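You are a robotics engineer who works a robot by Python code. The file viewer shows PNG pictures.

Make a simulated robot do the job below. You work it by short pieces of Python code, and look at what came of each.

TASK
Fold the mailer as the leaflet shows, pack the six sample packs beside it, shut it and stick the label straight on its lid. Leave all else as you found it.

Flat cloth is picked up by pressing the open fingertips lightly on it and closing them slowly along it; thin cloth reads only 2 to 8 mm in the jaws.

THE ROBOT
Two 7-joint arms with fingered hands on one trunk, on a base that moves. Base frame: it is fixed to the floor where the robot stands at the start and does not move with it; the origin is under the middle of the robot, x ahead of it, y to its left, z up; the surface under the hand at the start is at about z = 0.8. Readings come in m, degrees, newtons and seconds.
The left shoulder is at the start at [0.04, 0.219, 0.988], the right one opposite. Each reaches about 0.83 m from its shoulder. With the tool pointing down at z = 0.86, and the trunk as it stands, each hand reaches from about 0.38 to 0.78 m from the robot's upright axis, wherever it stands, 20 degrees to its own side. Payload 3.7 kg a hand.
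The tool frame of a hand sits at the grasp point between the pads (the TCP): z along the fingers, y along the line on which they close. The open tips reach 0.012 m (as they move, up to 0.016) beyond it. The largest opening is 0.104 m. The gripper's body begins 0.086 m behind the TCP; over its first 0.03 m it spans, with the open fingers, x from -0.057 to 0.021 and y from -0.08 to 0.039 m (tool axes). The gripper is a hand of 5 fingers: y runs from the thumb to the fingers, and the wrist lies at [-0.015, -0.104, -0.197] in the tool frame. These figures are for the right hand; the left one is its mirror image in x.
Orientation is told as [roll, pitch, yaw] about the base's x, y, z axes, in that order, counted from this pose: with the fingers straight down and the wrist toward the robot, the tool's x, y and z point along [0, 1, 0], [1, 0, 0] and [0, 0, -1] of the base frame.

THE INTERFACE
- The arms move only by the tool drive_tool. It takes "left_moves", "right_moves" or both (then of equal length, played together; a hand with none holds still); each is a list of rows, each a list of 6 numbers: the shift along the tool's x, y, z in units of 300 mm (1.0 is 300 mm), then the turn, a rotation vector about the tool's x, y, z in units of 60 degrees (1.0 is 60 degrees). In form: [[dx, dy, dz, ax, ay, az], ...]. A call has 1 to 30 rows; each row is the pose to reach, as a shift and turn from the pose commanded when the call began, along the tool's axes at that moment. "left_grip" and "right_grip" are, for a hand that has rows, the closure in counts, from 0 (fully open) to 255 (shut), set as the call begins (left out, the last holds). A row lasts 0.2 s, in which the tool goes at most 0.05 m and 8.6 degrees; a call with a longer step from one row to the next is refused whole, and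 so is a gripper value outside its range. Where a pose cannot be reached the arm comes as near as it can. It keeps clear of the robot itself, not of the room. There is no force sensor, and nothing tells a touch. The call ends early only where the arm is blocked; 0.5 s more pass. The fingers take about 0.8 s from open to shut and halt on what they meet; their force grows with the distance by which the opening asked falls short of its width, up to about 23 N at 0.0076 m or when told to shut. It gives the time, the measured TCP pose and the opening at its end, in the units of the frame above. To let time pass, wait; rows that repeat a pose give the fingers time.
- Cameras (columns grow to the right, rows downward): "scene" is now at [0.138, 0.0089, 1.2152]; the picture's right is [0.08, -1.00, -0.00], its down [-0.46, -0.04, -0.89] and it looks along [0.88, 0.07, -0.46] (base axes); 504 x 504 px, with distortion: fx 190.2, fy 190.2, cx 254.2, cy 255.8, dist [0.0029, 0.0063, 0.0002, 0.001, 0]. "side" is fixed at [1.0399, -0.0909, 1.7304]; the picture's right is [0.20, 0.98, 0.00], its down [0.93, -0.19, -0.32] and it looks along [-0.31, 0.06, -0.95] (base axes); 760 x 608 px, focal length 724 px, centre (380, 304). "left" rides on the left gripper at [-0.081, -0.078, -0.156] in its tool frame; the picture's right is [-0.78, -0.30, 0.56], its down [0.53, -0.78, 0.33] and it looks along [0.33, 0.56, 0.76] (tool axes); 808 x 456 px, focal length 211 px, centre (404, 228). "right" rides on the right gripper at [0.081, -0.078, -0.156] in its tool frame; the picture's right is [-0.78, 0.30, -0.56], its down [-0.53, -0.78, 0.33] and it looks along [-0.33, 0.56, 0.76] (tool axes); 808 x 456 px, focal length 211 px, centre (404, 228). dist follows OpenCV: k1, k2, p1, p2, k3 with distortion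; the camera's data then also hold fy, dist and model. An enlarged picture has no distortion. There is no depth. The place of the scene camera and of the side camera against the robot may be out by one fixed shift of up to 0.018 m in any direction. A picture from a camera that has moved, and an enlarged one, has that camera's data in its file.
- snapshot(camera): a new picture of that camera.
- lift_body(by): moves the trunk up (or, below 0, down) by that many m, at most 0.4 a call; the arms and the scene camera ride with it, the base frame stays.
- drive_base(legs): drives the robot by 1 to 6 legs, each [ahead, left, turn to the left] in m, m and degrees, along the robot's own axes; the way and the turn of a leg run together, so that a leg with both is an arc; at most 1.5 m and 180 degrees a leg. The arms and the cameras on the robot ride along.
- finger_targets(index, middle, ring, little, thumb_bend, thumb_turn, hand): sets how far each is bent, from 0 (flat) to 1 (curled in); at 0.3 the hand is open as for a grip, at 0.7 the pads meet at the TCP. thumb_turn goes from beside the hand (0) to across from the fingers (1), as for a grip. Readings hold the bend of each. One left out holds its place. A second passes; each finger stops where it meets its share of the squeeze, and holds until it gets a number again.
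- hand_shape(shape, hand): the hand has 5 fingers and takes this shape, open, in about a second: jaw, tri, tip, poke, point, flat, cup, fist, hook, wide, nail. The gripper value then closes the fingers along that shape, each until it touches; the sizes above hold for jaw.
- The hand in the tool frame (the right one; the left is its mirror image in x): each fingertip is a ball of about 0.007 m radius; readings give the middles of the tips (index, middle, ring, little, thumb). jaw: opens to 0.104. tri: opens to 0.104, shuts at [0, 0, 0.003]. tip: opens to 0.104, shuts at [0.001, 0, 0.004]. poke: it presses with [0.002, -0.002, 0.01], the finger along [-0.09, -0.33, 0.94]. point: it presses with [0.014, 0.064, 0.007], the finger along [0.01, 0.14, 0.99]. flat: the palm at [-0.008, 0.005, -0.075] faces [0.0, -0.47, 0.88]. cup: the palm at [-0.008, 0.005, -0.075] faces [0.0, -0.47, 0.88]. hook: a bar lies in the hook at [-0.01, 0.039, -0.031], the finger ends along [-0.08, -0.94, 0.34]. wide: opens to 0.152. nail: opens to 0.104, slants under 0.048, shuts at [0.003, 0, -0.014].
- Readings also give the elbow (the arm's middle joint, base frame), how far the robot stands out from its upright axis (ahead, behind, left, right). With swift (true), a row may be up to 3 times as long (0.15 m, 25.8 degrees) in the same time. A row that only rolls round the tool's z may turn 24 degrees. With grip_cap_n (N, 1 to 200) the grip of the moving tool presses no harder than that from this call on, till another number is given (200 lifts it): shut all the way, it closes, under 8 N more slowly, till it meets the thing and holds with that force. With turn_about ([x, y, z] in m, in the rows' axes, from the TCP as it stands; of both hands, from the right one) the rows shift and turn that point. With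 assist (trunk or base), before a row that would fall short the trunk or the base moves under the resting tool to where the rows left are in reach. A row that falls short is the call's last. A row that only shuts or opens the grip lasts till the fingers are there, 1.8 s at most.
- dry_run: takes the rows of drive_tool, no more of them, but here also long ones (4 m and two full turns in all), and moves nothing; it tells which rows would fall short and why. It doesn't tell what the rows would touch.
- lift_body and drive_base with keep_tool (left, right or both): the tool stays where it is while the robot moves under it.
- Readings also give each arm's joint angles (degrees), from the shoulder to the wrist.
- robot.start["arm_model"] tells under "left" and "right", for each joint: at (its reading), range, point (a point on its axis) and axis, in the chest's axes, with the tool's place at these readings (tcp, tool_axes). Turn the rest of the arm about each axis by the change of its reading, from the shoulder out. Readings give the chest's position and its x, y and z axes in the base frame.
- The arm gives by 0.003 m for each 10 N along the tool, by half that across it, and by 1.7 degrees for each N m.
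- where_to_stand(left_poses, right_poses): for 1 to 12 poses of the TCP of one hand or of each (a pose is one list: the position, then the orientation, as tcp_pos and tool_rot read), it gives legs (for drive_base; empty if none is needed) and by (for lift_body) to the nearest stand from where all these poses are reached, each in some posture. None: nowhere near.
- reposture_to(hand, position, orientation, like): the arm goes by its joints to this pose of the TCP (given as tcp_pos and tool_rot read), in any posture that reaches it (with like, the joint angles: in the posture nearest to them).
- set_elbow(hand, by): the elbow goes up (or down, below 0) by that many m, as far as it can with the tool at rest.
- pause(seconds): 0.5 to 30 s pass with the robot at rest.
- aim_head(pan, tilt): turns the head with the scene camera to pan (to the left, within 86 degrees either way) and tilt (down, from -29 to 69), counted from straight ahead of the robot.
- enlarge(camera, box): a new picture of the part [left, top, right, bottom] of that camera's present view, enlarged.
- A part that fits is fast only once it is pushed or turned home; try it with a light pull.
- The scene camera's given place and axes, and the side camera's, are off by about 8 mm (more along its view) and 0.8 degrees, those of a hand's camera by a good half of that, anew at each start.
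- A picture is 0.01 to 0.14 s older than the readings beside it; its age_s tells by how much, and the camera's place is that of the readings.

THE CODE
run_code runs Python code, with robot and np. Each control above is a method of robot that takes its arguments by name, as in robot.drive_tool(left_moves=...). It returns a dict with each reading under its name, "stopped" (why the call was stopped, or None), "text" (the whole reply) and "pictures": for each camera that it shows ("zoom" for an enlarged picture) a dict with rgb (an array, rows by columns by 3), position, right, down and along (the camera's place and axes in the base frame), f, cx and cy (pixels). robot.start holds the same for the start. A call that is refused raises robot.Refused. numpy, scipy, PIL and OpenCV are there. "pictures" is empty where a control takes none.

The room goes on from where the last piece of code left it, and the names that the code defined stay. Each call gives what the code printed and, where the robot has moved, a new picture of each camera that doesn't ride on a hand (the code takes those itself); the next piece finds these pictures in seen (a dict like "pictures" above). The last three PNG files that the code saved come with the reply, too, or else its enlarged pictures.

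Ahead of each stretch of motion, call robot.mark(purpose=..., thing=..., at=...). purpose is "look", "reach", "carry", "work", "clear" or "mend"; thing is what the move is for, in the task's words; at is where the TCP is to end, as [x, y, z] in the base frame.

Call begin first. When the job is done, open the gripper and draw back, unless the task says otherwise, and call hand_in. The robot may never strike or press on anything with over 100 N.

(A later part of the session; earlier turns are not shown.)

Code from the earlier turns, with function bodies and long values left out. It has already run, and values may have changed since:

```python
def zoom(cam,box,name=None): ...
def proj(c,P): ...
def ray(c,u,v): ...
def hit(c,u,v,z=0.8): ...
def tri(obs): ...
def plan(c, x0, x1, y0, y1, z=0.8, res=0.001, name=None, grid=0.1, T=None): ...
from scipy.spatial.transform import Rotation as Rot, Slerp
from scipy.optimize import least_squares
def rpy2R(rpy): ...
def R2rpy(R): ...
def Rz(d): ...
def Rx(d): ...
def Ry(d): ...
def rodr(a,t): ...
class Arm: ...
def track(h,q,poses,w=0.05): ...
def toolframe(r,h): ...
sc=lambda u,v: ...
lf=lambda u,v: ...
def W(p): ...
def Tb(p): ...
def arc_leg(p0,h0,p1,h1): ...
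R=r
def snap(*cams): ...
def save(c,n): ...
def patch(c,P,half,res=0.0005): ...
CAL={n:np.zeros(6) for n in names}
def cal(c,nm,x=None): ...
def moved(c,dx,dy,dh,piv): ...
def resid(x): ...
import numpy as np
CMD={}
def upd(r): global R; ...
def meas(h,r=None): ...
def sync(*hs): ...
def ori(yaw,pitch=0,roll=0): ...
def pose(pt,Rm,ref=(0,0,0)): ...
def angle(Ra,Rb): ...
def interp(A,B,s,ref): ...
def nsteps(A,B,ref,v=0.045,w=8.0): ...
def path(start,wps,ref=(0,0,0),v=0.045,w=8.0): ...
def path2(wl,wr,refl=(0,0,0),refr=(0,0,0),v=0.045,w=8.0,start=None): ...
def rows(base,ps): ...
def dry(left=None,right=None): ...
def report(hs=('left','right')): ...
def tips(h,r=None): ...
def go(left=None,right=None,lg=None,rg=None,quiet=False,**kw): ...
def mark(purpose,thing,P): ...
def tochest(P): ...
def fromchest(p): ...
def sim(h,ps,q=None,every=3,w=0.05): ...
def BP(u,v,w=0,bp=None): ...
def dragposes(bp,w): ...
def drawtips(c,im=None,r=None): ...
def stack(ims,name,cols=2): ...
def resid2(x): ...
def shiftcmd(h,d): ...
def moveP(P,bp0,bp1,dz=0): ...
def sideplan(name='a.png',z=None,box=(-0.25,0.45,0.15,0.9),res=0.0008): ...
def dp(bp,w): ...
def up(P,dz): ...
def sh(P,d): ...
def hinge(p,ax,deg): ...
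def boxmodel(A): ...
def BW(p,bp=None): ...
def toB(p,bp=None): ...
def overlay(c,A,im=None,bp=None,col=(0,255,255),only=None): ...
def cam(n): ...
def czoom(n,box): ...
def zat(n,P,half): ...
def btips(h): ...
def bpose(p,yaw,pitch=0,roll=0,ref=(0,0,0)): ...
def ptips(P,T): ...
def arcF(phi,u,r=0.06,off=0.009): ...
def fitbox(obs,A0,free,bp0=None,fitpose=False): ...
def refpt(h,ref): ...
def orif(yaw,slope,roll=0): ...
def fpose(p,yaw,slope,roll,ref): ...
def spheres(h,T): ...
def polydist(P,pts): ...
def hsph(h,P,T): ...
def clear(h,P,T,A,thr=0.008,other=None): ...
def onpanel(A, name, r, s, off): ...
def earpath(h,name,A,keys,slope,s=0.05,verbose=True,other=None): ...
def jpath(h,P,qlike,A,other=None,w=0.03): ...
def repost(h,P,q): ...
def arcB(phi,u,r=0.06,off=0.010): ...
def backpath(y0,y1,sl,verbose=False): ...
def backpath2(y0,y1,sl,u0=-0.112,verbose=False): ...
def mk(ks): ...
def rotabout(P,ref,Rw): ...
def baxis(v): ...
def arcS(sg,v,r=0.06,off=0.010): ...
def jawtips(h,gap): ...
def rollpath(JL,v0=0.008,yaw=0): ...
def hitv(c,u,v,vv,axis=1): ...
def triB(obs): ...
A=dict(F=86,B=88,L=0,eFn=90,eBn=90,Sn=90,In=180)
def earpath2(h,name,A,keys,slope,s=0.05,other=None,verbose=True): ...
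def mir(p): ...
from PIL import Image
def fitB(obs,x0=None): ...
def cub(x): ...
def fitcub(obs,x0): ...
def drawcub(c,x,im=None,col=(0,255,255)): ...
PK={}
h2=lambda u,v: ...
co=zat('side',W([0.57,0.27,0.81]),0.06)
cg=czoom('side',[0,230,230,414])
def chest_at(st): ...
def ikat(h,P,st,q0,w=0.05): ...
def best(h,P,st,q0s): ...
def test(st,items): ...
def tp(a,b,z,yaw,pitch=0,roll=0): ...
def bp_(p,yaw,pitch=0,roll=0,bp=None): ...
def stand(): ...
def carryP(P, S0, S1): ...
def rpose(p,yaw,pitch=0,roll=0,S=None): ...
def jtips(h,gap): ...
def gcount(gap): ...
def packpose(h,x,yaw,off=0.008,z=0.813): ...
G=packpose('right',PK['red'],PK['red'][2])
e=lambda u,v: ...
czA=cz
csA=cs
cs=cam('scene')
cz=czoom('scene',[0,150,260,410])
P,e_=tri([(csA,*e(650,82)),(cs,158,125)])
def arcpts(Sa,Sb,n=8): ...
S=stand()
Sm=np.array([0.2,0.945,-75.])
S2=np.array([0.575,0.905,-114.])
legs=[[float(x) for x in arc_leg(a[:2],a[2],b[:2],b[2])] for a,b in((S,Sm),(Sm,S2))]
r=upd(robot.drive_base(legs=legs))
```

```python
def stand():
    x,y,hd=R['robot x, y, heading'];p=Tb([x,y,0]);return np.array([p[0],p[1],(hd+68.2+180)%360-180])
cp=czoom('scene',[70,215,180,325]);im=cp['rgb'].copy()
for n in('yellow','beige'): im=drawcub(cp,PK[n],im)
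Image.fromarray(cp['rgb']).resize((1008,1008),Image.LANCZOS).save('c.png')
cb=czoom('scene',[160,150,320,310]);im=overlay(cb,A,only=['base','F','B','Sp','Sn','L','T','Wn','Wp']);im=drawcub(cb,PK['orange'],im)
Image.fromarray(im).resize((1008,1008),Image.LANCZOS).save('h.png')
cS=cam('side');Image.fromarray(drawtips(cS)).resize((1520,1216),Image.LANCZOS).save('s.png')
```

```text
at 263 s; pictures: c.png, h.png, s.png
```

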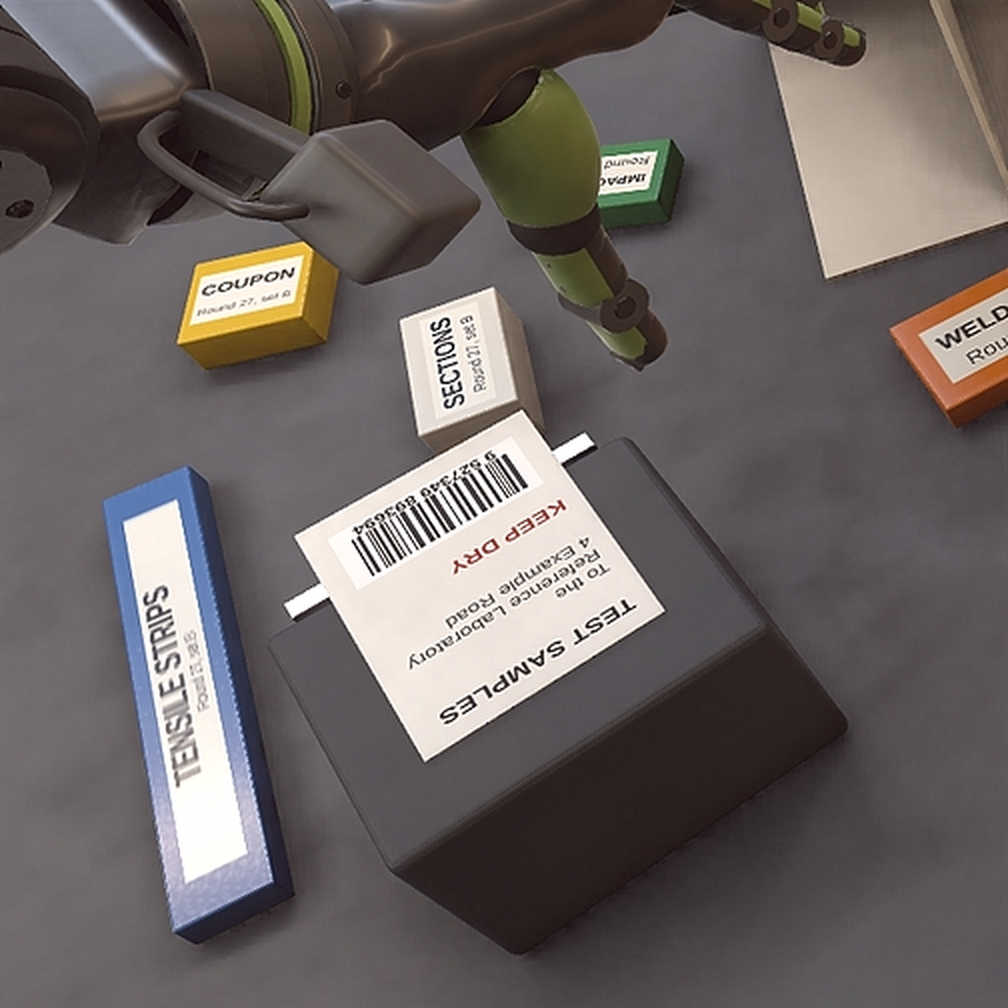

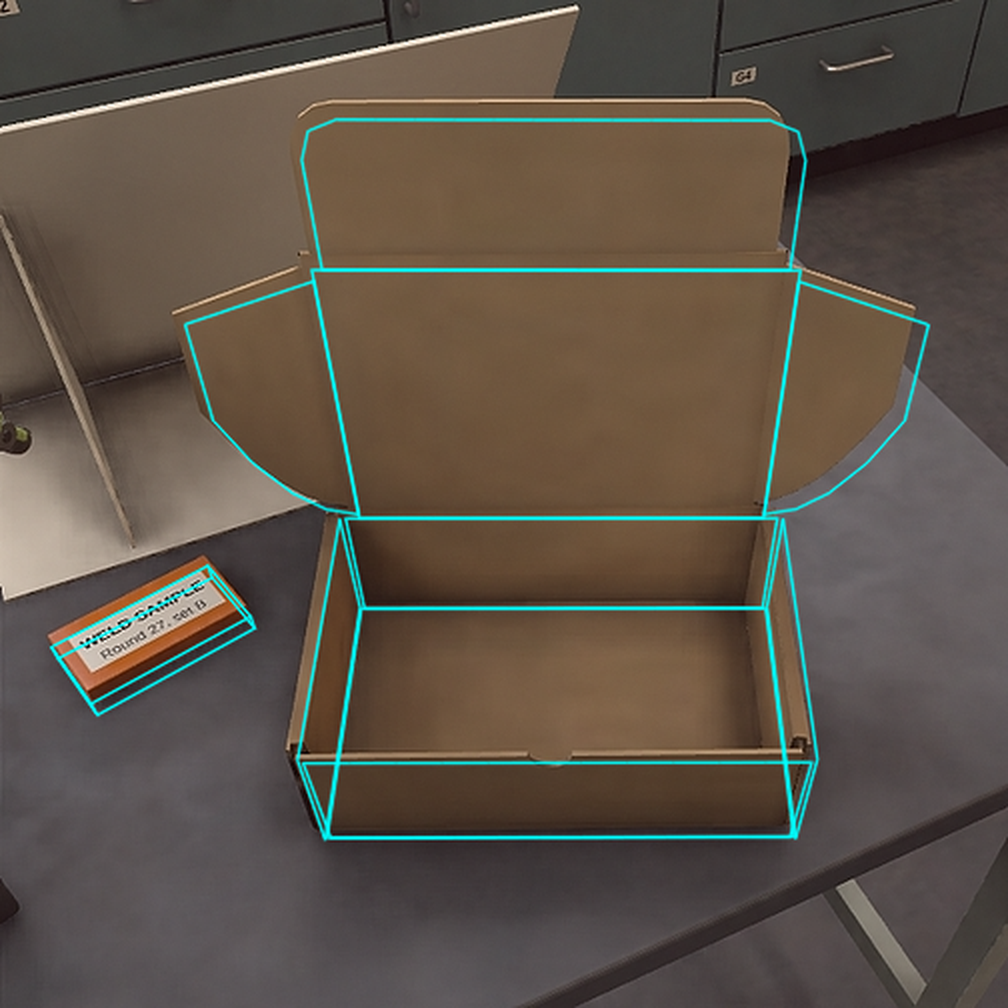

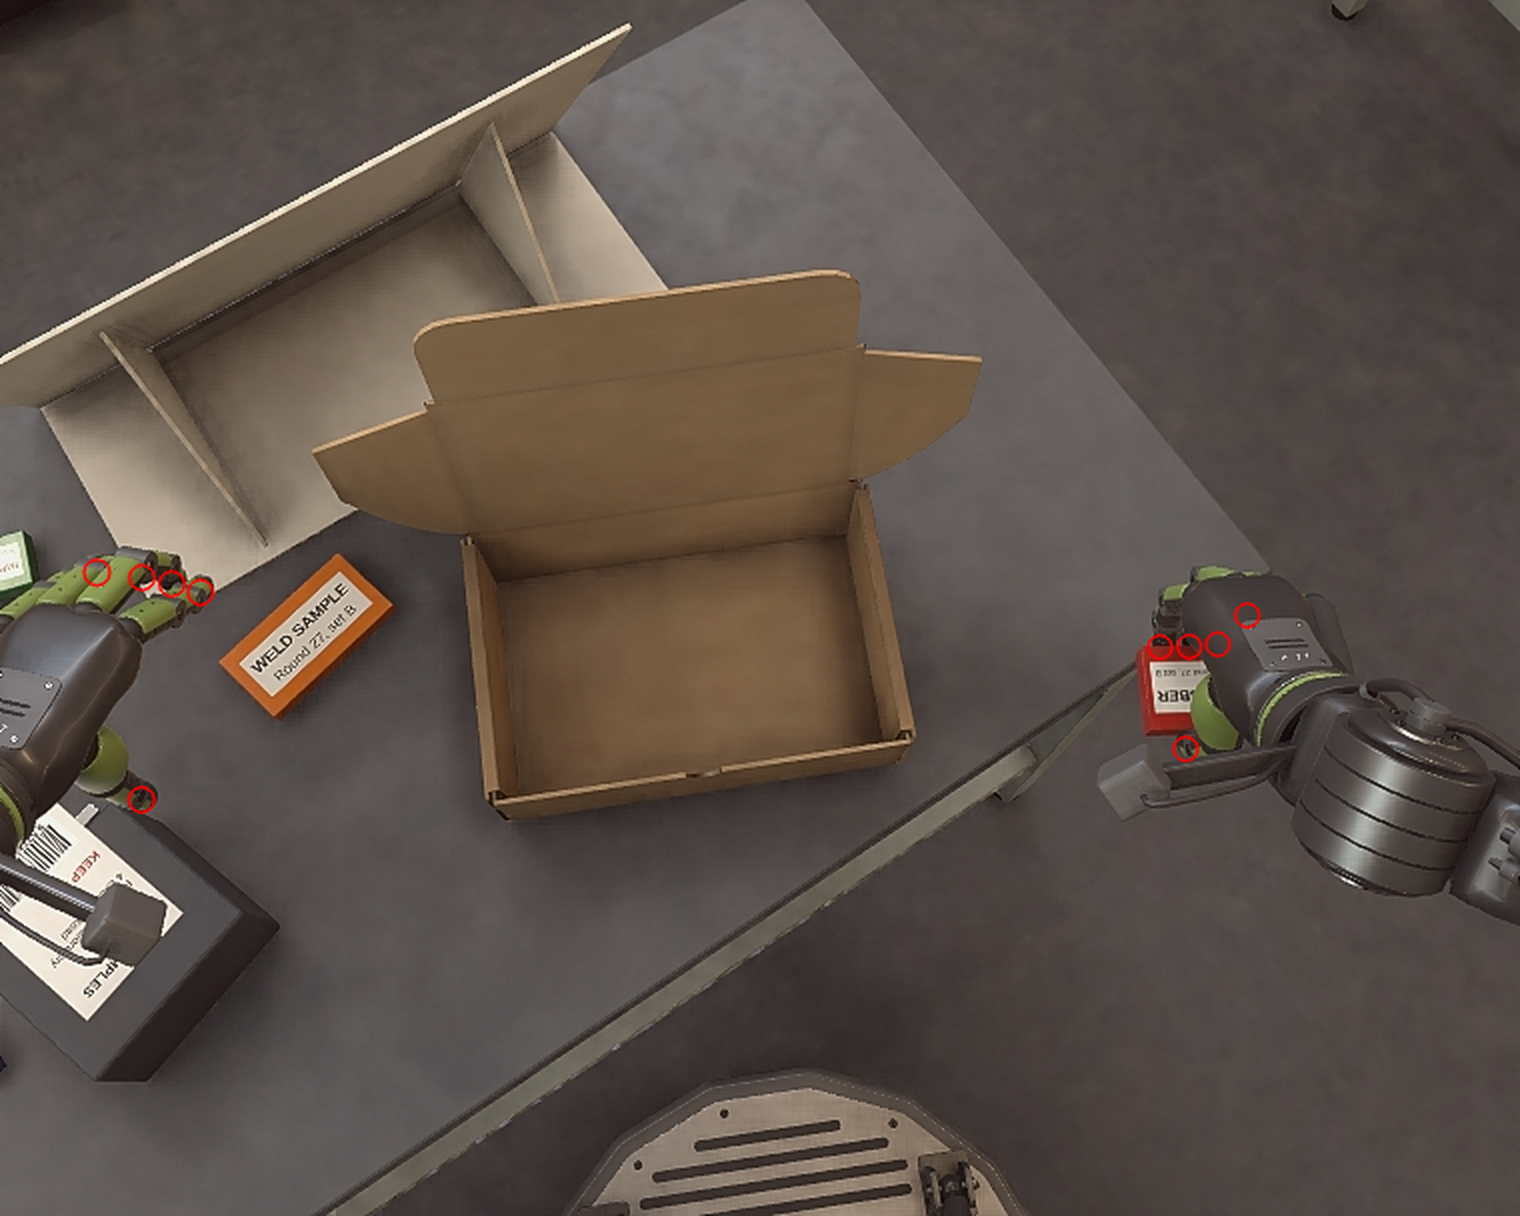

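```python
print({k:(v if not hasattr(v,'shape') else v.round(4)) for k,v in CAL.items()})
def adj(c,x):
    c=dict(c);C=np.array([c['right'],c['down'],c['along']]).T
    c['position']=np.array(c['position'])+x[:3];C=C@Rot.from_rotvec(x[3:6]).as_matrix()
    c['right'],c['down'],c['along']=C.T;return c
H=lambda u,v:(u/2,v/2)
PT=[ # (side obs), (scene obs), z or None
 ((cg,(268,268)),(cp,H(828,277)),0.8025),((co,(135,397)),(cp,H(891,326)),None),((co,(300,559)),(cp,H(945,412)),None),((co,(490,71)),(cb,H(205,556)),None),((co,(655,227)),(cb,H(245,603)),None),
 ((co,(315,573)),(cp,H(957,427)),0.8),((cS,H(279,930)),(cp,H(849,728)),0.8),((cS,H(148,1081)),(cp,H(517,954)),0.8),((cS,H(88,1020)),(cp,H(425,762)),None),((cS,H(183,913)),(cp,H(665,610)),None),
 ((cS,H(313,452)),(cb,H(173,312)),None),((cS,H(982,358)),(cb,H(914,307)),None),((cS,H(425,403)),(cb,H(300,252)),None),((cS,H(864,346)),(cb,H(789,250)),None),((cS,H(915,735)),(cb,H(811,741)),None),((cS,H(486,797)),(cb,H(287,748)),None)]
tl=[W(t) for t in tips('left')]
KN=[(cp,H(641,341),tl[4]),(cp,H(845,45),tl[0])]
X0=np.array([tri([(a[0],*a[1]),(b[0],*b[1])])[0] for a,b,z in PT])
def rp(c,P,px): return (proj(c,P)[0]-np.array(px))/c['f']*np.linalg.norm(P-c['position'])*1000
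def res(x):
    X=x[6:].reshape(-1,3);o=[]
    for (a,b,z),P in zip(PT,X):
        o+=[rp(a[0],P,a[1]),rp(adj(b[0],x),P,b[1])]
        if z: o.append([(P[2]-z)*1000])
    for c,px,P in KN: o.append(0.5*rp(adj(c,x),P,px))
    o.append(x[:3]*100);o.append(x[3:6]*50)
    return np.concatenate(o)
s=least_squares(res,np.r_[np.zeros(6),X0.ravel()]);SX=s.x[:6];print(SX.round(4),np.abs(s.fun).max(),s.fun.std())
for P in s.x[6:].reshape(-1,3): print(Tb(P).round(4),toB(Tb(P)).round(4))
cp2=adj(cp,SX);cb2=adj(cb,SX)
PK['yellow']=fitcub([(cp2,H(192,265),1),(cp2,H(303,241),1),(cp2,H(308,315),1),(cp2,H(177,342),1),(cp2,H(207,369),0),(cp2,H(327,341),0)],[0.86,0.12,-6,0.047,0.047,0.018])
PK['beige']=fitcub([(cp2,H(398,319),1),(cp2,H(495,287),1),(cp2,H(519,397),1),(cp2,H(420,436),1),(cp2,H(521,313),0),(cp2,H(545,421),0)],[0.79,0.21,4,0.037,0.069,0.02])
PK['blue']=fitcub([(cp2,H(104,498),1),(cp2,H(190,465),1),(cp2,H(276,886),1),(cp2,H(173,931),1),(cp2,H(197,944),0),(cp2,H(296,897),0),(cp2,H(209,485),0)],[0.89,0.29,-10,0.03,0.16,0.012])
for k,v in PK.items(): print(k,v.round(4))
```

```text
{'side': array([ 0.0048,  0.0042, -0.0066, -0.006 ,  0.0077, -0.0106]), 'scene': array([ 0.0021, -0.0136, -0.028 , -0.0005,  0.0029, -0.0031]), 'left': array([-0.0042,  0.002 , -0.0002, -0.0069, -0.0046, -0.0063]), 'right': array([-0.0021, -0.0002, -0.0076, -0.0028, -0.003 , -0.0059])}
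[ 0.0119  0.0012 -0.0033  0.0064  0.0027 -0.0032] 1.188208544953635 0.37871256168914263
[0.6461 0.2097 0.8024] [-0.3479  0.0809 -0.0006]
[0.6246 0.2602 0.8133] [-0.307   0.0441  0.0103]
[0.6126 0.3111 0.809 ] [-0.2746  0.0031  0.006 ]
[0.5235 0.233  0.8097] [-0.2269  0.1116  0.0067]
[0.5104 0.2884 0.8154] [-0.1916  0.0668  0.0124]
[0.6118 0.3124 0.7999] [-0.2733  0.0023 -0.0031]
[0.6733 0.433  0.8002] [-0.2782 -0.133  -0.0028]
[0.7835 0.4707 0.8001] [-0.3621 -0.2138 -0.0029]
[0.7741 0.4376 0.8719] [-0.3675 -0.1798  0.0689]
[0.7015 0.4129 0.8735] [-0.3122 -0.1267  0.0705]
[0.4982 0.2679 1.009 ] [-0.1892  0.0906  0.206 ]
[0.1571 0.4192 1.0088] [0.1839 0.0977 0.2058]
[0.4343 0.2918 1.0396] [-0.1212  0.096   0.2366]
[0.2199 0.3908 1.0415] [0.115  0.0968 0.2385]
[0.284  0.5602 0.885 ] [ 0.1284 -0.0838  0.082 ]
[0.5192 0.451  0.8789] [-0.1309 -0.0842  0.0759]
res [-0.7  1.5  2.9 -1.4 -3.6 -1.3  1.3  1.1  0.3  0.8 -0.2 -0.9 -0.  -0.
 -0. ]
res [ 0.4  0.5  0.7 -0.7  1.1 -0.3 -0.5 -0.8 -1.2  0.3 -0.4  1.1  0.  -0.
 -0. ]
res [ 27.3 -12.  -16.5   4.8 -25.    8.2  19.7 -11.4  25.3  -8.1 -18.5  12.7
 -10.2   8.4   0.    0.2   0. ]
red [  0.1297   0.055  -19.689    0.0495   0.0488   0.0143]
yellow [ 0.8633  0.1318 -2.7007  0.0444  0.0448  0.0174]
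beige [0.7841 0.2089 5.2593 0.0372 0.0674 0.018 ]
orange [ 0.5677  0.273  14.1157  0.1048  0.0546  0.0113]
blue [ 0.8761  0.3234 -2.6917  0.0373  0.1985  0.0183]
at 263 s; pictures: none, as the robot has not moved
```

```python
_cal0=cal
def cal(c,n):
    c=_cal0(c,n)
    return adj(c,SX) if n=='scene' else c
q=np.array([Tb(hit(cp2,*H(*p),0.813)) for p in[(104,498),(190,465),(276,886),(173,931)]]);print(q.round(3))
d=q[2]-q[1];y0=np.degrees(np.arctan2(d[1],d[0]))-90
PK['blue']=fitcub([(cp2,H(104,498),1),(cp2,H(190,465),1),(cp2,H(276,886),1),(cp2,H(173,931),1),(cp2,H(197,944),0),(cp2,H(296,897),0),(cp2,H(209,485),0)],[*q.mean(0)[:2],y0,0.03,np.linalg.norm(d),0.012]);print(PK['blue'].round(4))
BOX=fitB([(cS,H(486,797),(-.1295,-.083,.077)),(cS,H(915,735),(.1295,-.083,.077)),(cS,H(463,540),(-.1295,.083,.077)),(cS,H(870,487),(.1295,.083,.077)),(cb2,H(287,748),(-.1295,-.083,.077)),(cb2,H(811,741),(.1295,-.083,.077))]);print(BOX)
cy=zat('scene',W([0.8,0.16,0.81]),0.08);im=cy['rgb'].copy()
for n in('yellow','beige','blue'): im=drawcub(cy,PK[n],im)
Image.fromarray(np.hstack([cy['rgb'],im])).resize((1512,756),Image.LANCZOS).save('c.png')
cL=cam('left');im=cL['rgb'].copy()
for n in('yellow','beige','blue','orange'): im=drawcub(cL,PK[n],im)
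Image.fromarray(im).resize((1616,912),Image.LANCZOS).save('h.png')
im=overlay(cb2,A,only=['base','F','B','Sp','Sn','L','T','Wn','Wp']);Image.fromarray(im).resize((1008,1008),Image.LANCZOS).save('s.png')
```

```text
[[0.911 0.222 0.813]
 [0.882 0.218 0.813]
 [0.849 0.421 0.813]
 [0.878 0.423 0.813]]
res [ 0.1  1.1 -0.2  0.1 -1.1 -1.2  0.4  0.5  0.5  0.6 -0.1  0.   0.3 -1.3
 -0.  -0.  -0. ]
[0.8809 0.3199 9.3988 0.029  0.2043 0.0119]
res mm [ 0.7  0.2 -0.   0.2  0.3 -0.5 -1.2 -1.4  0.5 -0.2 -0.5  2.2]
[0.3663699483689842, 0.43025935279281785, -204.59851931182362]
at 266 s; pictures: c.png, h.png, s.png
```

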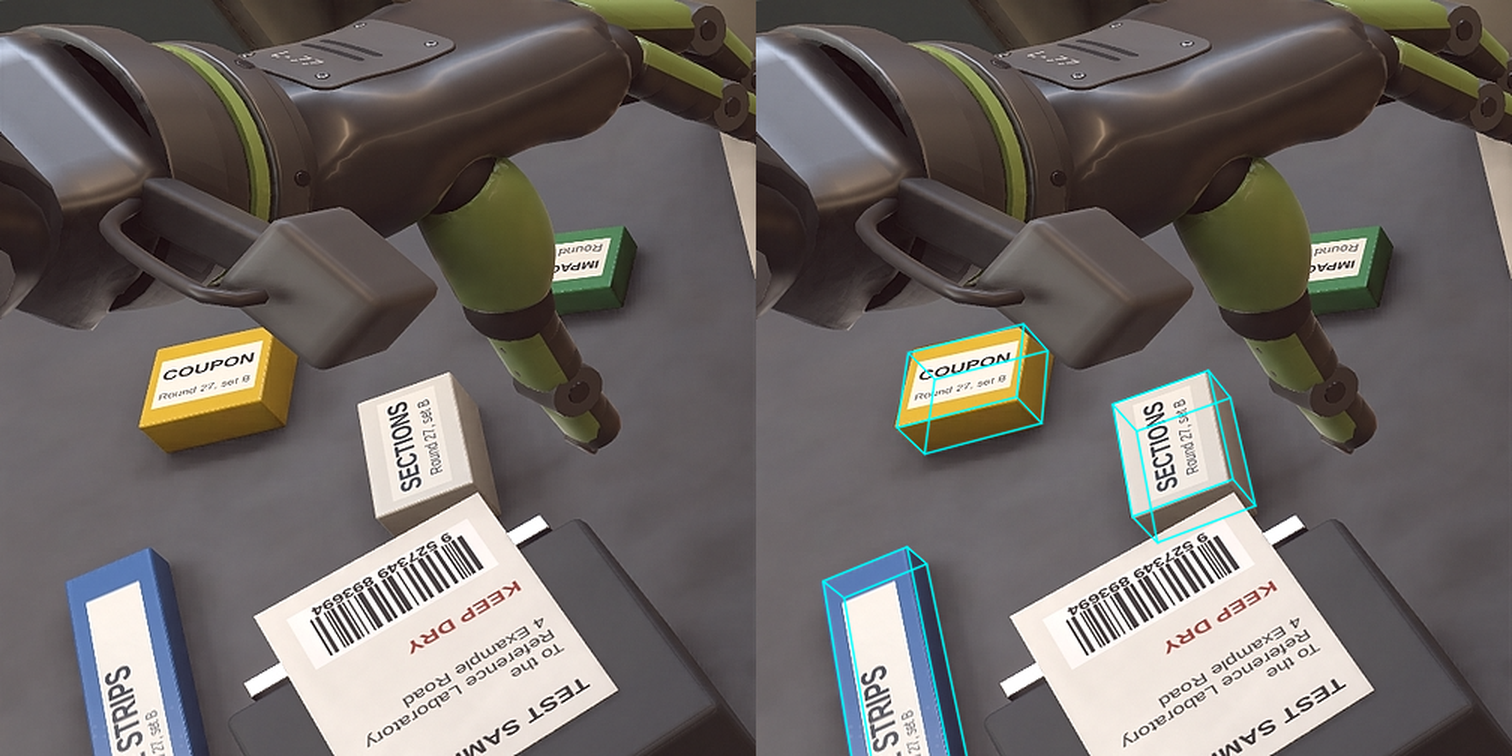

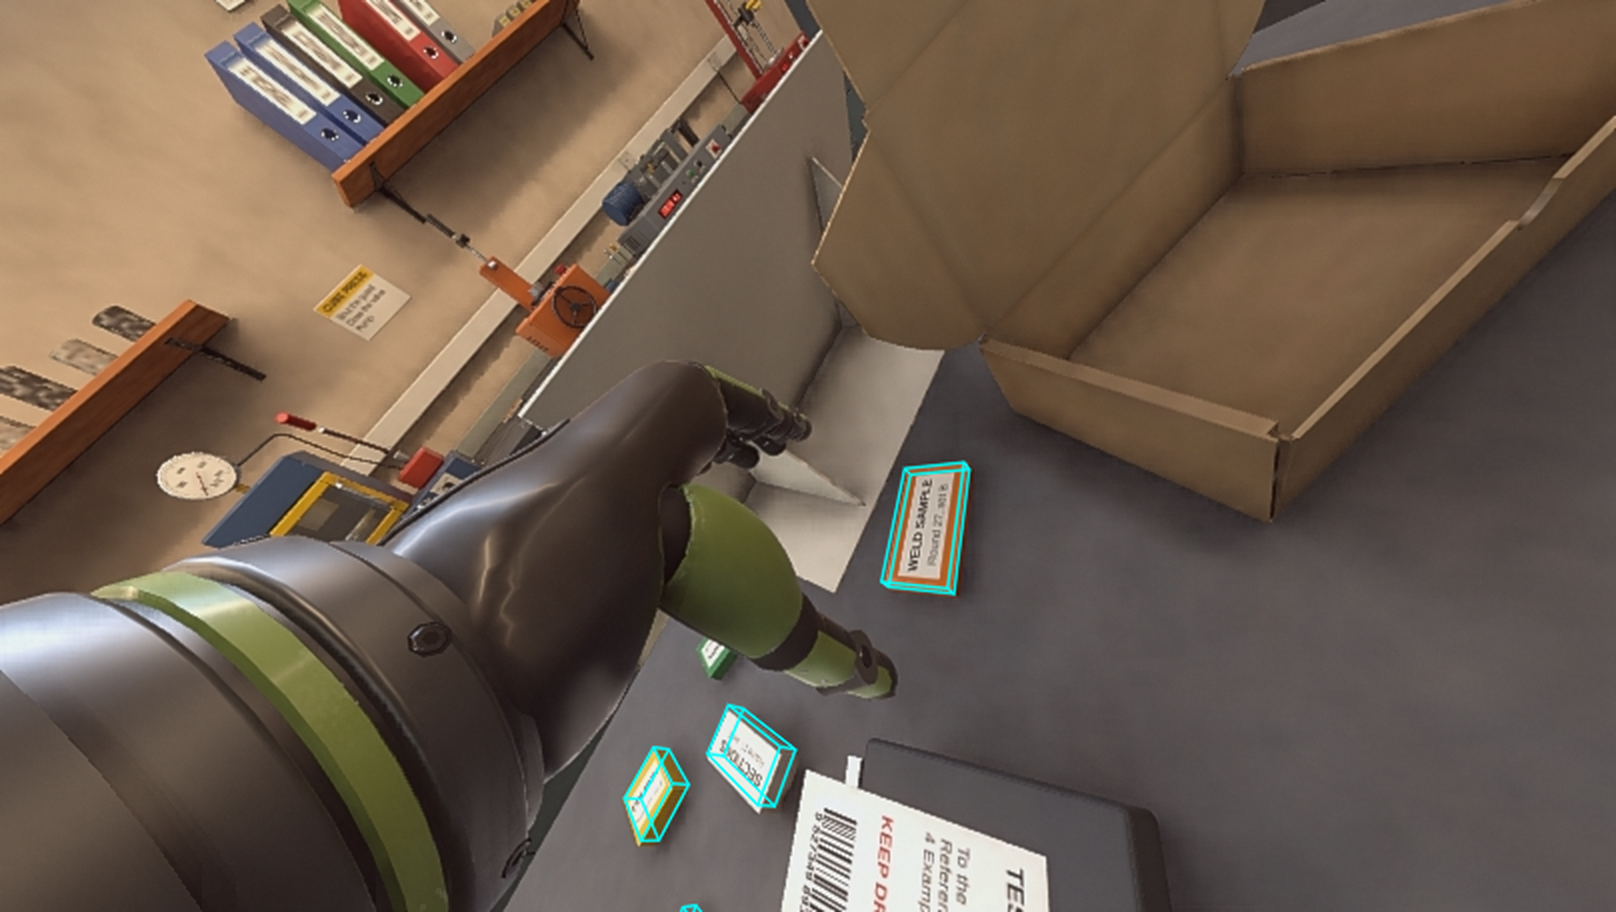

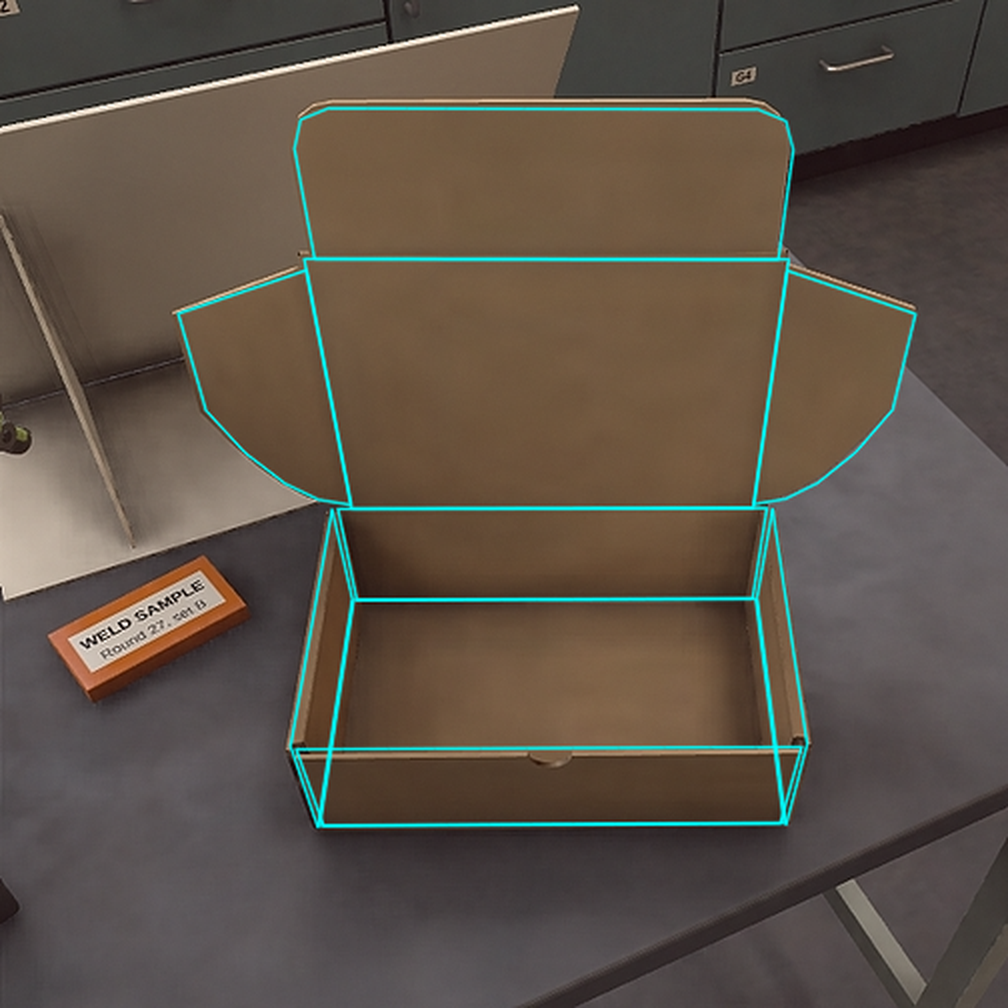

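```python
A.update(B=87,L=-2,F=90)
for n,p in dict(l1=(294,535),l2=(522,410),l3=(665,610),l4=(425,762),bar1=(285,603),bar1b=(293,616),bar2=(587,433),bar2b=(595,443),d1=(268,640),d2=(626,436),d3=(768,622),d4=(390,872)).items(): print(n,Tb(hit(cp2,*H(*p),0.8727)).round(4))
for n,a,b in [('l2',(cL,806/2,771/2),(cp2,*H(522,410))),('l3',(cL,1046/2,857/2),(cp2,*H(665,610))),('d2',(cL,870/2,739/2),(cp2,*H(626,436))),('bar2',(cL,847/2,757/2),(cp2,*H(587,433)))]:
    P,e_=tri([a,b]);print(n,Tb(P).round(4),e_)
cd=czoom('left',[380,350,600,456]);Image.fromarray(cd['rgb']).save('h.png')
```

```text
l1 [0.8117 0.3291 0.8727]
l2 [0.7395 0.3044 0.8727]
l3 [0.7018 0.4123 0.8727]
l4 [0.774  0.4382 0.8727]
bar1 [0.8139 0.3572 0.8727]
bar1b [0.8115 0.3638 0.8727]
bar2 [0.7194 0.3249 0.8727]
bar2b [0.7172 0.3307 0.8727]
d1 [0.8186 0.3703 0.8727]
d2 [0.7071 0.332  0.8727]
d3 [0.672  0.4312 0.8727]
d4 [0.7841 0.4723 0.8727]
l2 [0.7377 0.3125 0.8806] [0.0014, 0.0014]
l3 [0.7005 0.4189 0.8805] [0.0014, 0.0014]
d2 [0.7068 0.337  0.8773] [0.0014, 0.0014]
bar2 [0.7204 0.3276 0.8751] [0.0019, 0.0019]
at 268 s; pictures: h.png
```

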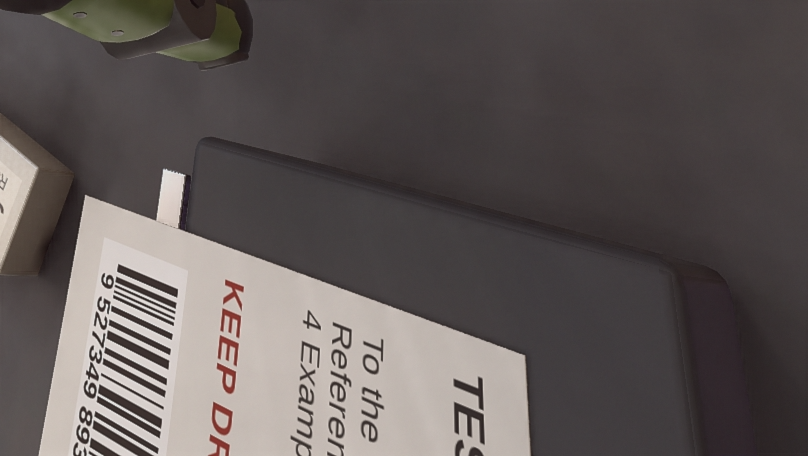

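```python
DT=np.array([[0.8186,0.373],[0.707,0.334],[0.672,0.433],[0.784,0.473]])
OBS={'sheet':np.array([(0.228,0.02,0.803),(0.65,0.02,0.803),(0.65,0.157,1.06),(0.228,0.157,1.06)]),
 'brace1':np.array([(0.575,0.02,0.803),(0.575,0.195,0.803),(0.575,0.105,0.965)]),'brace2':np.array([(0.30,0.02,0.803),(0.30,0.195,0.803),(0.30,0.105,0.965)]),
 'disp':np.c_[DT,[0.876]*4],'label':np.array([(0.811,0.333,0.878),(0.7385,0.308,0.878),(0.701,0.416,0.878),(0.7735,0.441,0.878)])}
for i in range(4): OBS['dside%d'%i]=np.array([(*DT[i],0.8),(*DT[(i+1)%4],0.8),(*DT[(i+1)%4],0.876),(*DT[i],0.876)])
def oclear(h,P,T,thr=0.015,extra=None):
    nm,c,r=spheres(h,T)
    if extra is not None: nm=nm+['PACK']*len(extra);c=np.r_[c,extra];r=np.r_[r,np.zeros(len(extra))]
    t=np.array([Tb(x) for x in P[0]+c@P[1].T]);out=[]
    polys=dict(OBS);polys.update({n:np.array([BP(*p) for p in Q]) for n,Q in boxmodel(A).items() if n[0]!='e' and n not in('Sn','Sp')})
    for n,poly in polys.items():
        d=polydist(poly,t)-r-0.0015
        if d.min()<thr: out.append('%s:%s %.0f'%(n,nm[d.argmin()],1000*d.min()))
    return ' | '.join(out)
def check(h,ps,T,thr=0.012,extra=None):
    for i,P in enumerate(ps):
        s=oclear(h,P,T,thr,extra)
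        if s: print('  ',h,i,toB(Tb(P[0])).round(3),s)
def inhand(x,G):
    C=cub(x);C=np.r_[C,(C[[0,1,2,3]]+C[[1,2,3,0]])/2,(3*C[[0,1,2,3]]+C[[1,2,3,0]])/4,(C[[0,1,2,3]]+3*C[[1,2,3,0]])/4];return (C-G[0])@G[1]
def smooth(start,wps,v=0.045,w=8.0,r=0.035):
    # rounded corners: each inner waypoint is cut by a small parabola
    pts=[start]+[p[:2] for p in wps];dense=[];sp=[]
    def seg(A_,B_,vv,n=20):
        for s in np.linspace(0,1,n+1)[1:]: dense.append(interp(A_,B_,s,(0,0,0)));sp.append(vv)
    cur=pts[0]
    for i in range(1,len(pts)):
        vv=wps[i-1][2] if len(wps[i-1])>2 else v
        if i==len(pts)-1: seg(cur,pts[i],vv);break
        l0=np.linalg.norm(pts[i][0]-pts[i-1][0])+1e-9;l1=np.linalg.norm(pts[i+1][0]-pts[i][0])+1e-9
        a=interp(pts[i],pts[i-1],min(r/l0,0.45),(0,0,0));b=interp(pts[i],pts[i+1],min(r/l1,0.45),(0,0,0))
        seg(cur,a,vv);v2=wps[i][2] if len(wps[i])>2 else v
        for s in np.linspace(0,1,13)[1:]: dense.append(interp(interp(a,pts[i],s,(0,0,0)),interp(pts[i],b,s,(0,0,0)),s,(0,0,0)));sp.append(vv*(1-s)+v2*s)
        cur=b
    D=[start]+dense;t=np.r_[0,np.cumsum([max(np.linalg.norm(q[0]-p[0])/s,angle(p[1],q[1])/w) for p,q,s in zip(D[:-1],D[1:],sp)])]
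    n=max(1,int(np.ceil(t[-1]-1e-6)));out=[]
    for x in np.linspace(0,t[-1],n+1)[1:]:
        k=min(np.searchsorted(t,x-1e-9),len(t)-1);k=max(k,1);out.append(interp(D[k-1],D[k],(x-t[k-1])/max(t[k]-t[k-1],1e-9),(0,0,0)))
    return out
def pad(a,b):
    n=max(len(a),len(b));return a+[a[-1]]*(n-len(a)),b+[b[-1]]*(n-len(b))
Dr=bpose((0.055,-0.020,0.0135),90)
pr=smooth(CMD['right'],[up(Dr,0.105),(*up(Dr,0.015),0.04),(*Dr,0.012)],r=0.03)
check('right',pr,R['right_fingertips'],extra=inhand(PK['red'],G));sim('right',pr,every=5)
Go=packpose('left',PK['orange'],PK['orange'][2]-90,off=0.002,z=0.8125)
pl=smooth(CMD['left'],[up(Go,0.07),(*up(Go,0.03),0.03)])
check('left',pl+[Go],jtips('left',0.075),thr=0.03);sim('left',pl+[Go],every=2);print(len(pr),len(pl))
```

```text
right 7 [ 0.055 -0.02   0.025] base:PACK 11 | Ip:litP 12
   right 8 [ 0.055 -0.02   0.013] base:PACK -1 | F:thB 9 | Ip:palm 10
0 [ 82.  63. -89. 129.  47. -76.  76.] elbow [0.04 0.93 1.14] wrist [0.22 0.7  1.12] 
5 [ 79.  27. -91. 107.  42. -81.  84.] elbow [0.12 0.75 1.11] wrist [0.35 0.57 1.09] 
8 [ 71.  25. -95. 102.  33. -76.  86.] elbow [0.13 0.76 1.07] wrist [0.35 0.57 1.01] 
   left 8 [-0.247  0.06   0.039] L:cam 27 | Wn:cam 27
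   left 9 [-0.247  0.06   0.009] brace1:idxT 25 | L:cam 25 | Wn:cam 24
0 [ 81.  76. -88. 117.  53. -43.  44.] elbow [0.99 0.56 1.15] wrist [0.73 0.43 1.12] 
2 [ 78.  67. -86. 115.  43. -57.  64.] elbow [0.95 0.53 1.14] wrist [0.68 0.42 1.11] 
4 [ 77.  57. -85. 109.  40. -71.  77.] elbow [0.91 0.5  1.12] wrist [0.63 0.41 1.1 ] 
6 [ 75.  47. -85.  99.  41. -82.  88.] elbow [0.86 0.48 1.11] wrist [0.58 0.39 1.09] 
8 [ 72.  41. -86.  90.  39. -83.  94.] elbow [0.83 0.47 1.09] wrist [0.55 0.38 1.04] 
9 [ 69.  40. -87.  87.  36. -80.  95.] elbow [0.82 0.48 1.07] wrist [0.55 0.38 1.01] 
9 9
at 268 s; pictures: none, as the robot has not moved
```

```python
mark('carry','red sample pack',Dr)
pl,pr=pad(pl,pr)
go(left=pl,right=pr,lg=gcount(0.075))
cL=czoom('left',[300,150,540,330]);im=drawcub(cL,PK['orange']);im=drawtips(cL,im)
cR=czoom('right',[270,150,510,330])
Image.fromarray(np.vstack([im,cR['rgb']])).save('h.png')
cy=zat('scene',W([0.8,0.14,0.81]),0.08);Image.fromarray(cy['rgb']).resize((1008,1008),Image.LANCZOS).save('c.png')
```

```text
left tcp(tab) [0.564  0.2718 0.8424] ypr [-75.9   0.    0.1] w 0.0761 err(mm) [-1.8 -0.7 -0.1] rot [ 0.  -0.1 -0. ]
   q [73.0, 41.4, -87.7, 90.5, 39.5, -82.5, 94.8] bend [0.41, 0.41, 0.41, 0.41, 0.41, 0.99]
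right tcp(tab) [0.3245 0.4717 0.8164] ypr [-114.6    0.1    0. ] w 0.0456 err(mm) [-0.2  0.4 -0.1] rot [ 0.1 -0.  -0. ]
   q [71.7, 25.4, -96.1, 102.7, 33.1, -75.9, 87.2] bend [0.53, 0.53, 0.54, 0.44, 0.51, 1.0]
at 271 s; pictures: scene, side, h.png, c.png
```

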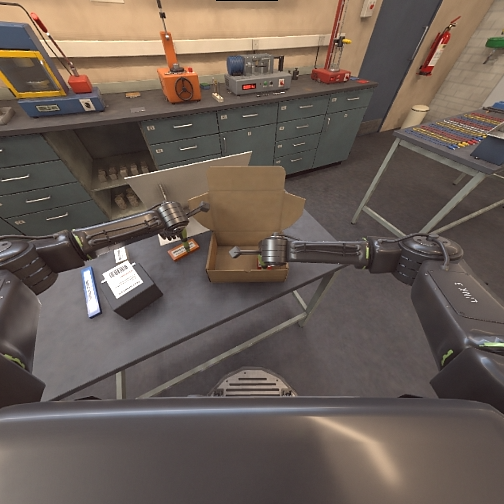

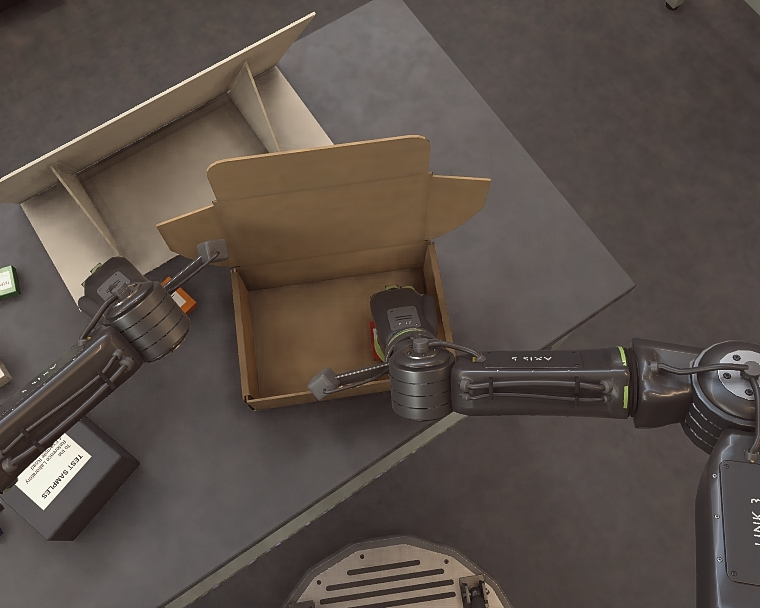

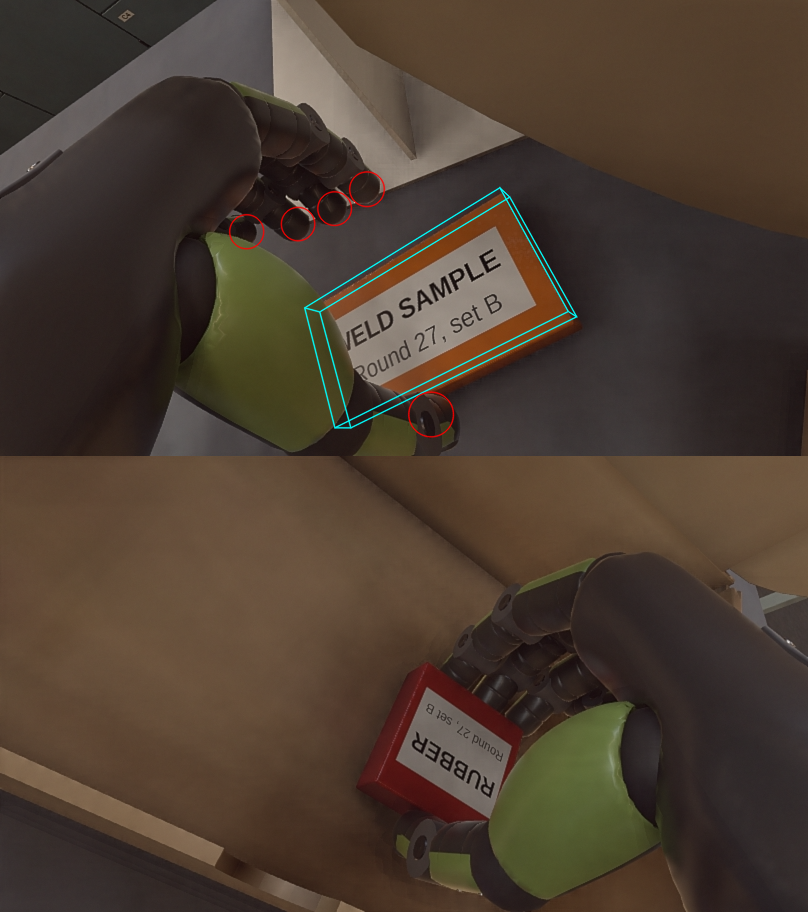

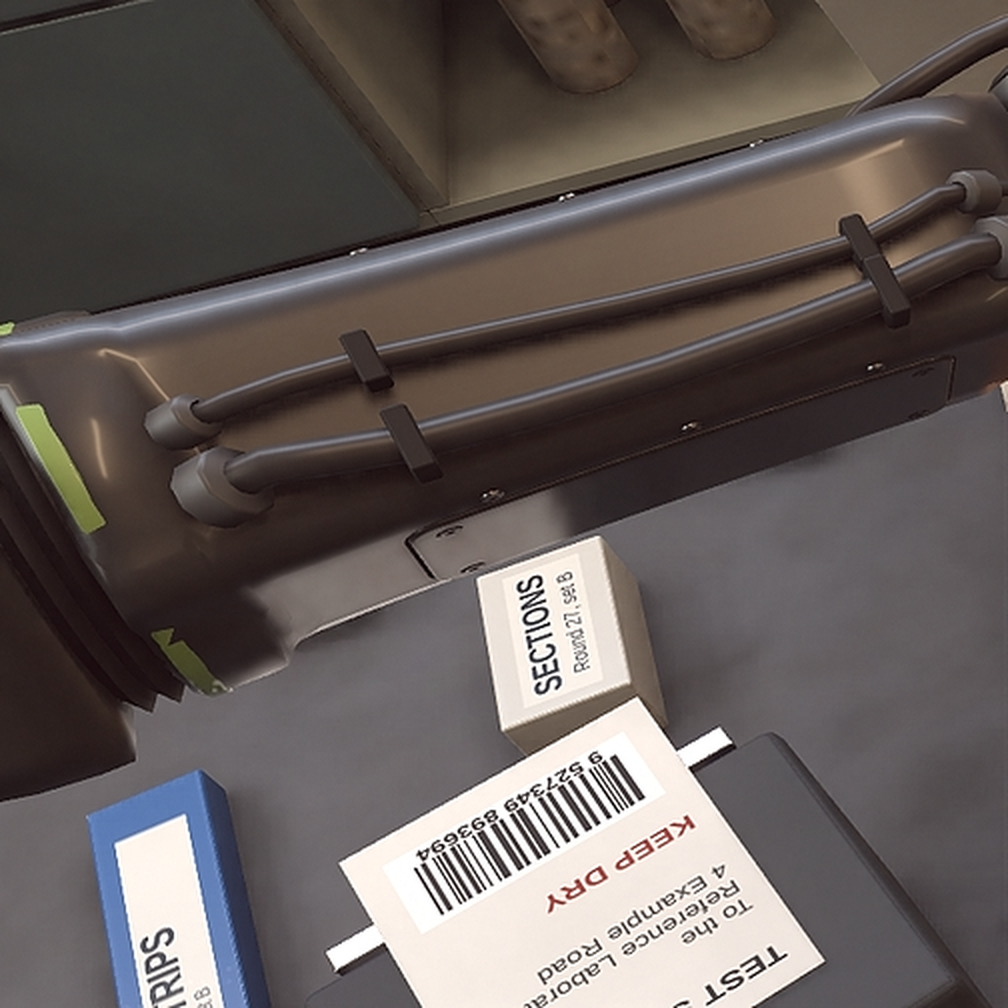

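```python
mark('reach','orange sample pack',Go)
go(left=path(CMD['left'],[Go],v=0.016),right=[CMD['right']],rg=gcount(0.062),quiet=True)
RW=bpose((0.33,-0.06,0.15),90,-25)
pr=smooth(CMD['right'],[up(CMD['right'],0.105),RW])
check('right',pr,jtips('right',0.062),thr=0.006)
mark('clear','red sample pack',RW)
go(left=[Go],right=pr,lg=255,grip_cap_n=10)
print(R['left_fingertips'])
Do=bpose((-0.036,-0.021,0.0135),90)
pl=smooth(Go,[(*up(Go,0.025),0.02),bpose((-0.20,-0.015,0.115),98),up(Do,0.10),(*up(Do,0.015),0.04),(*Do,0.012)],r=0.03)
check('left',pl,R['left_fingertips'],extra=inhand(PK['orange'],Go));sim('left',pl,every=5)
```

```text
left tcp(tab) [0.5655 0.2711 0.8129] ypr [-75.9   0.    0.1] w 0.0473 err(mm) [-0.3 -1.4  0.4] rot [ 0.  -0.1 -0. ]
   q [71.2, 40.2, -90.4, 87.4, 38.1, -78.7, 96.5] bend [0.55, 0.55, 0.55, 0.6, 0.49, 1.0]
right tcp(tab) [0.0927 0.6236 0.9516] ypr [-114.4  -25.    -0.1] w 0.0618 err(mm) [ 1.4  1.4 -1.4] rot [0.  0.1 0.2]
   q [72.9, 86.7, -90.9, 134.4, 13.4, -47.9, 80.6] bend [0.46, 0.46, 0.46, 0.46, 0.46, 1.0]
[[-0.0064, 0.0258, 0.0049], [0.011, 0.0272, 0.0033], [0.0268, 0.0266, 0.0003], [0.0418, 0.0239, -0.0113], [0.0003, -0.0387, 0.0029]]
   left 9 [-0.036 -0.021  0.05 ] F:th 11
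   left 10 [-0.036 -0.021  0.025] base:PACK 11 | F:thB 8
   left 11 [-0.036 -0.021  0.013] base:PACK -0 | F:thB 6
0 [ 73.  41. -89.  90.  39. -80.  95.] elbow [0.83 0.47 1.09] wrist [0.56 0.38 1.03] 
5 [ 79.  46. -87. 116.  45. -81.  79.] elbow [0.85 0.47 1.12] wrist [0.56 0.48 1.11] 
10 [ 71.  27. -93. 104.  33. -78.  86.] elbow [0.75 0.47 1.07] wrist [0.46 0.52 1.03] 
11 [ 70.  27. -93. 103.  32. -77.  86.] elbow [0.75 0.47 1.06] wrist [0.46 0.52 1.01]
at 275 s; pictures: scene, side
```

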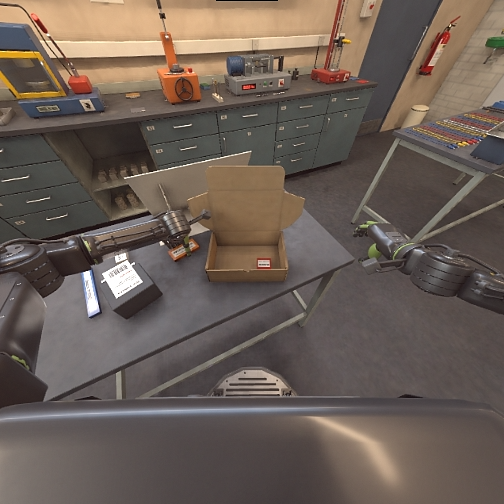

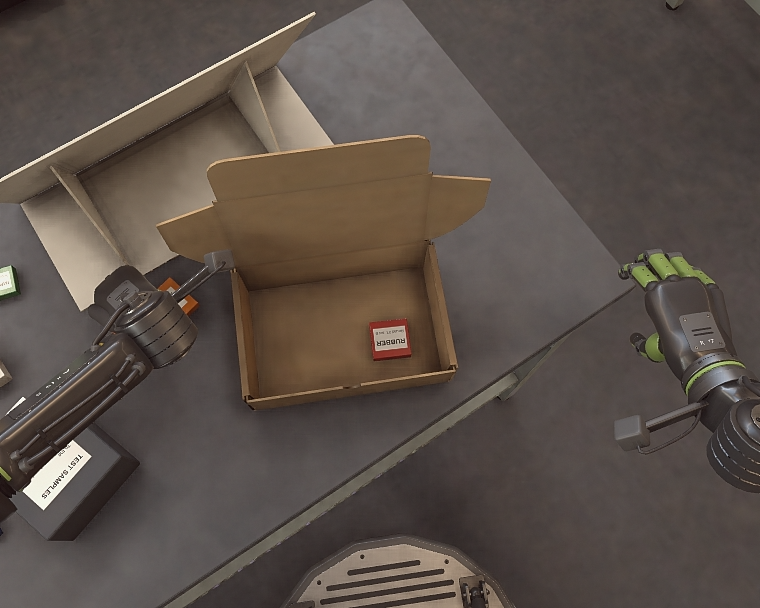

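```python
Do=bpose((-0.036,-0.014,0.014),90)
pl=smooth(Go,[(*up(Go,0.025),0.02),bpose((-0.20,-0.012,0.115),98),up(Do,0.10),(*up(Do,0.015),0.04),(*Do,0.012)],r=0.03)
mark('carry','orange sample pack',Do)
go(left=pl)
cL=czoom('left',[300,150,540,330]);Image.fromarray(cL['rgb']).save('h.png')
cy=zat('scene',W([0.8,0.14,0.81]),0.08);Image.fromarray(cy['rgb']).resize((1008,1008),Image.LANCZOS).save('c.png')
```

```text
left tcp(tab) [0.404  0.4277 0.8171] ypr [-114.4   -0.2    0. ] w 0.0468 err(mm) [-0.9 -0.3  0.1] rot [-0.2  0.1  0.2]
   q [71.1, 26.3, -94.8, 102.2, 32.7, -76.2, 86.7] bend [0.55, 0.55, 0.55, 0.6, 0.48, 1.0]
at 278 s; pictures: scene, side, h.png, c.png
```

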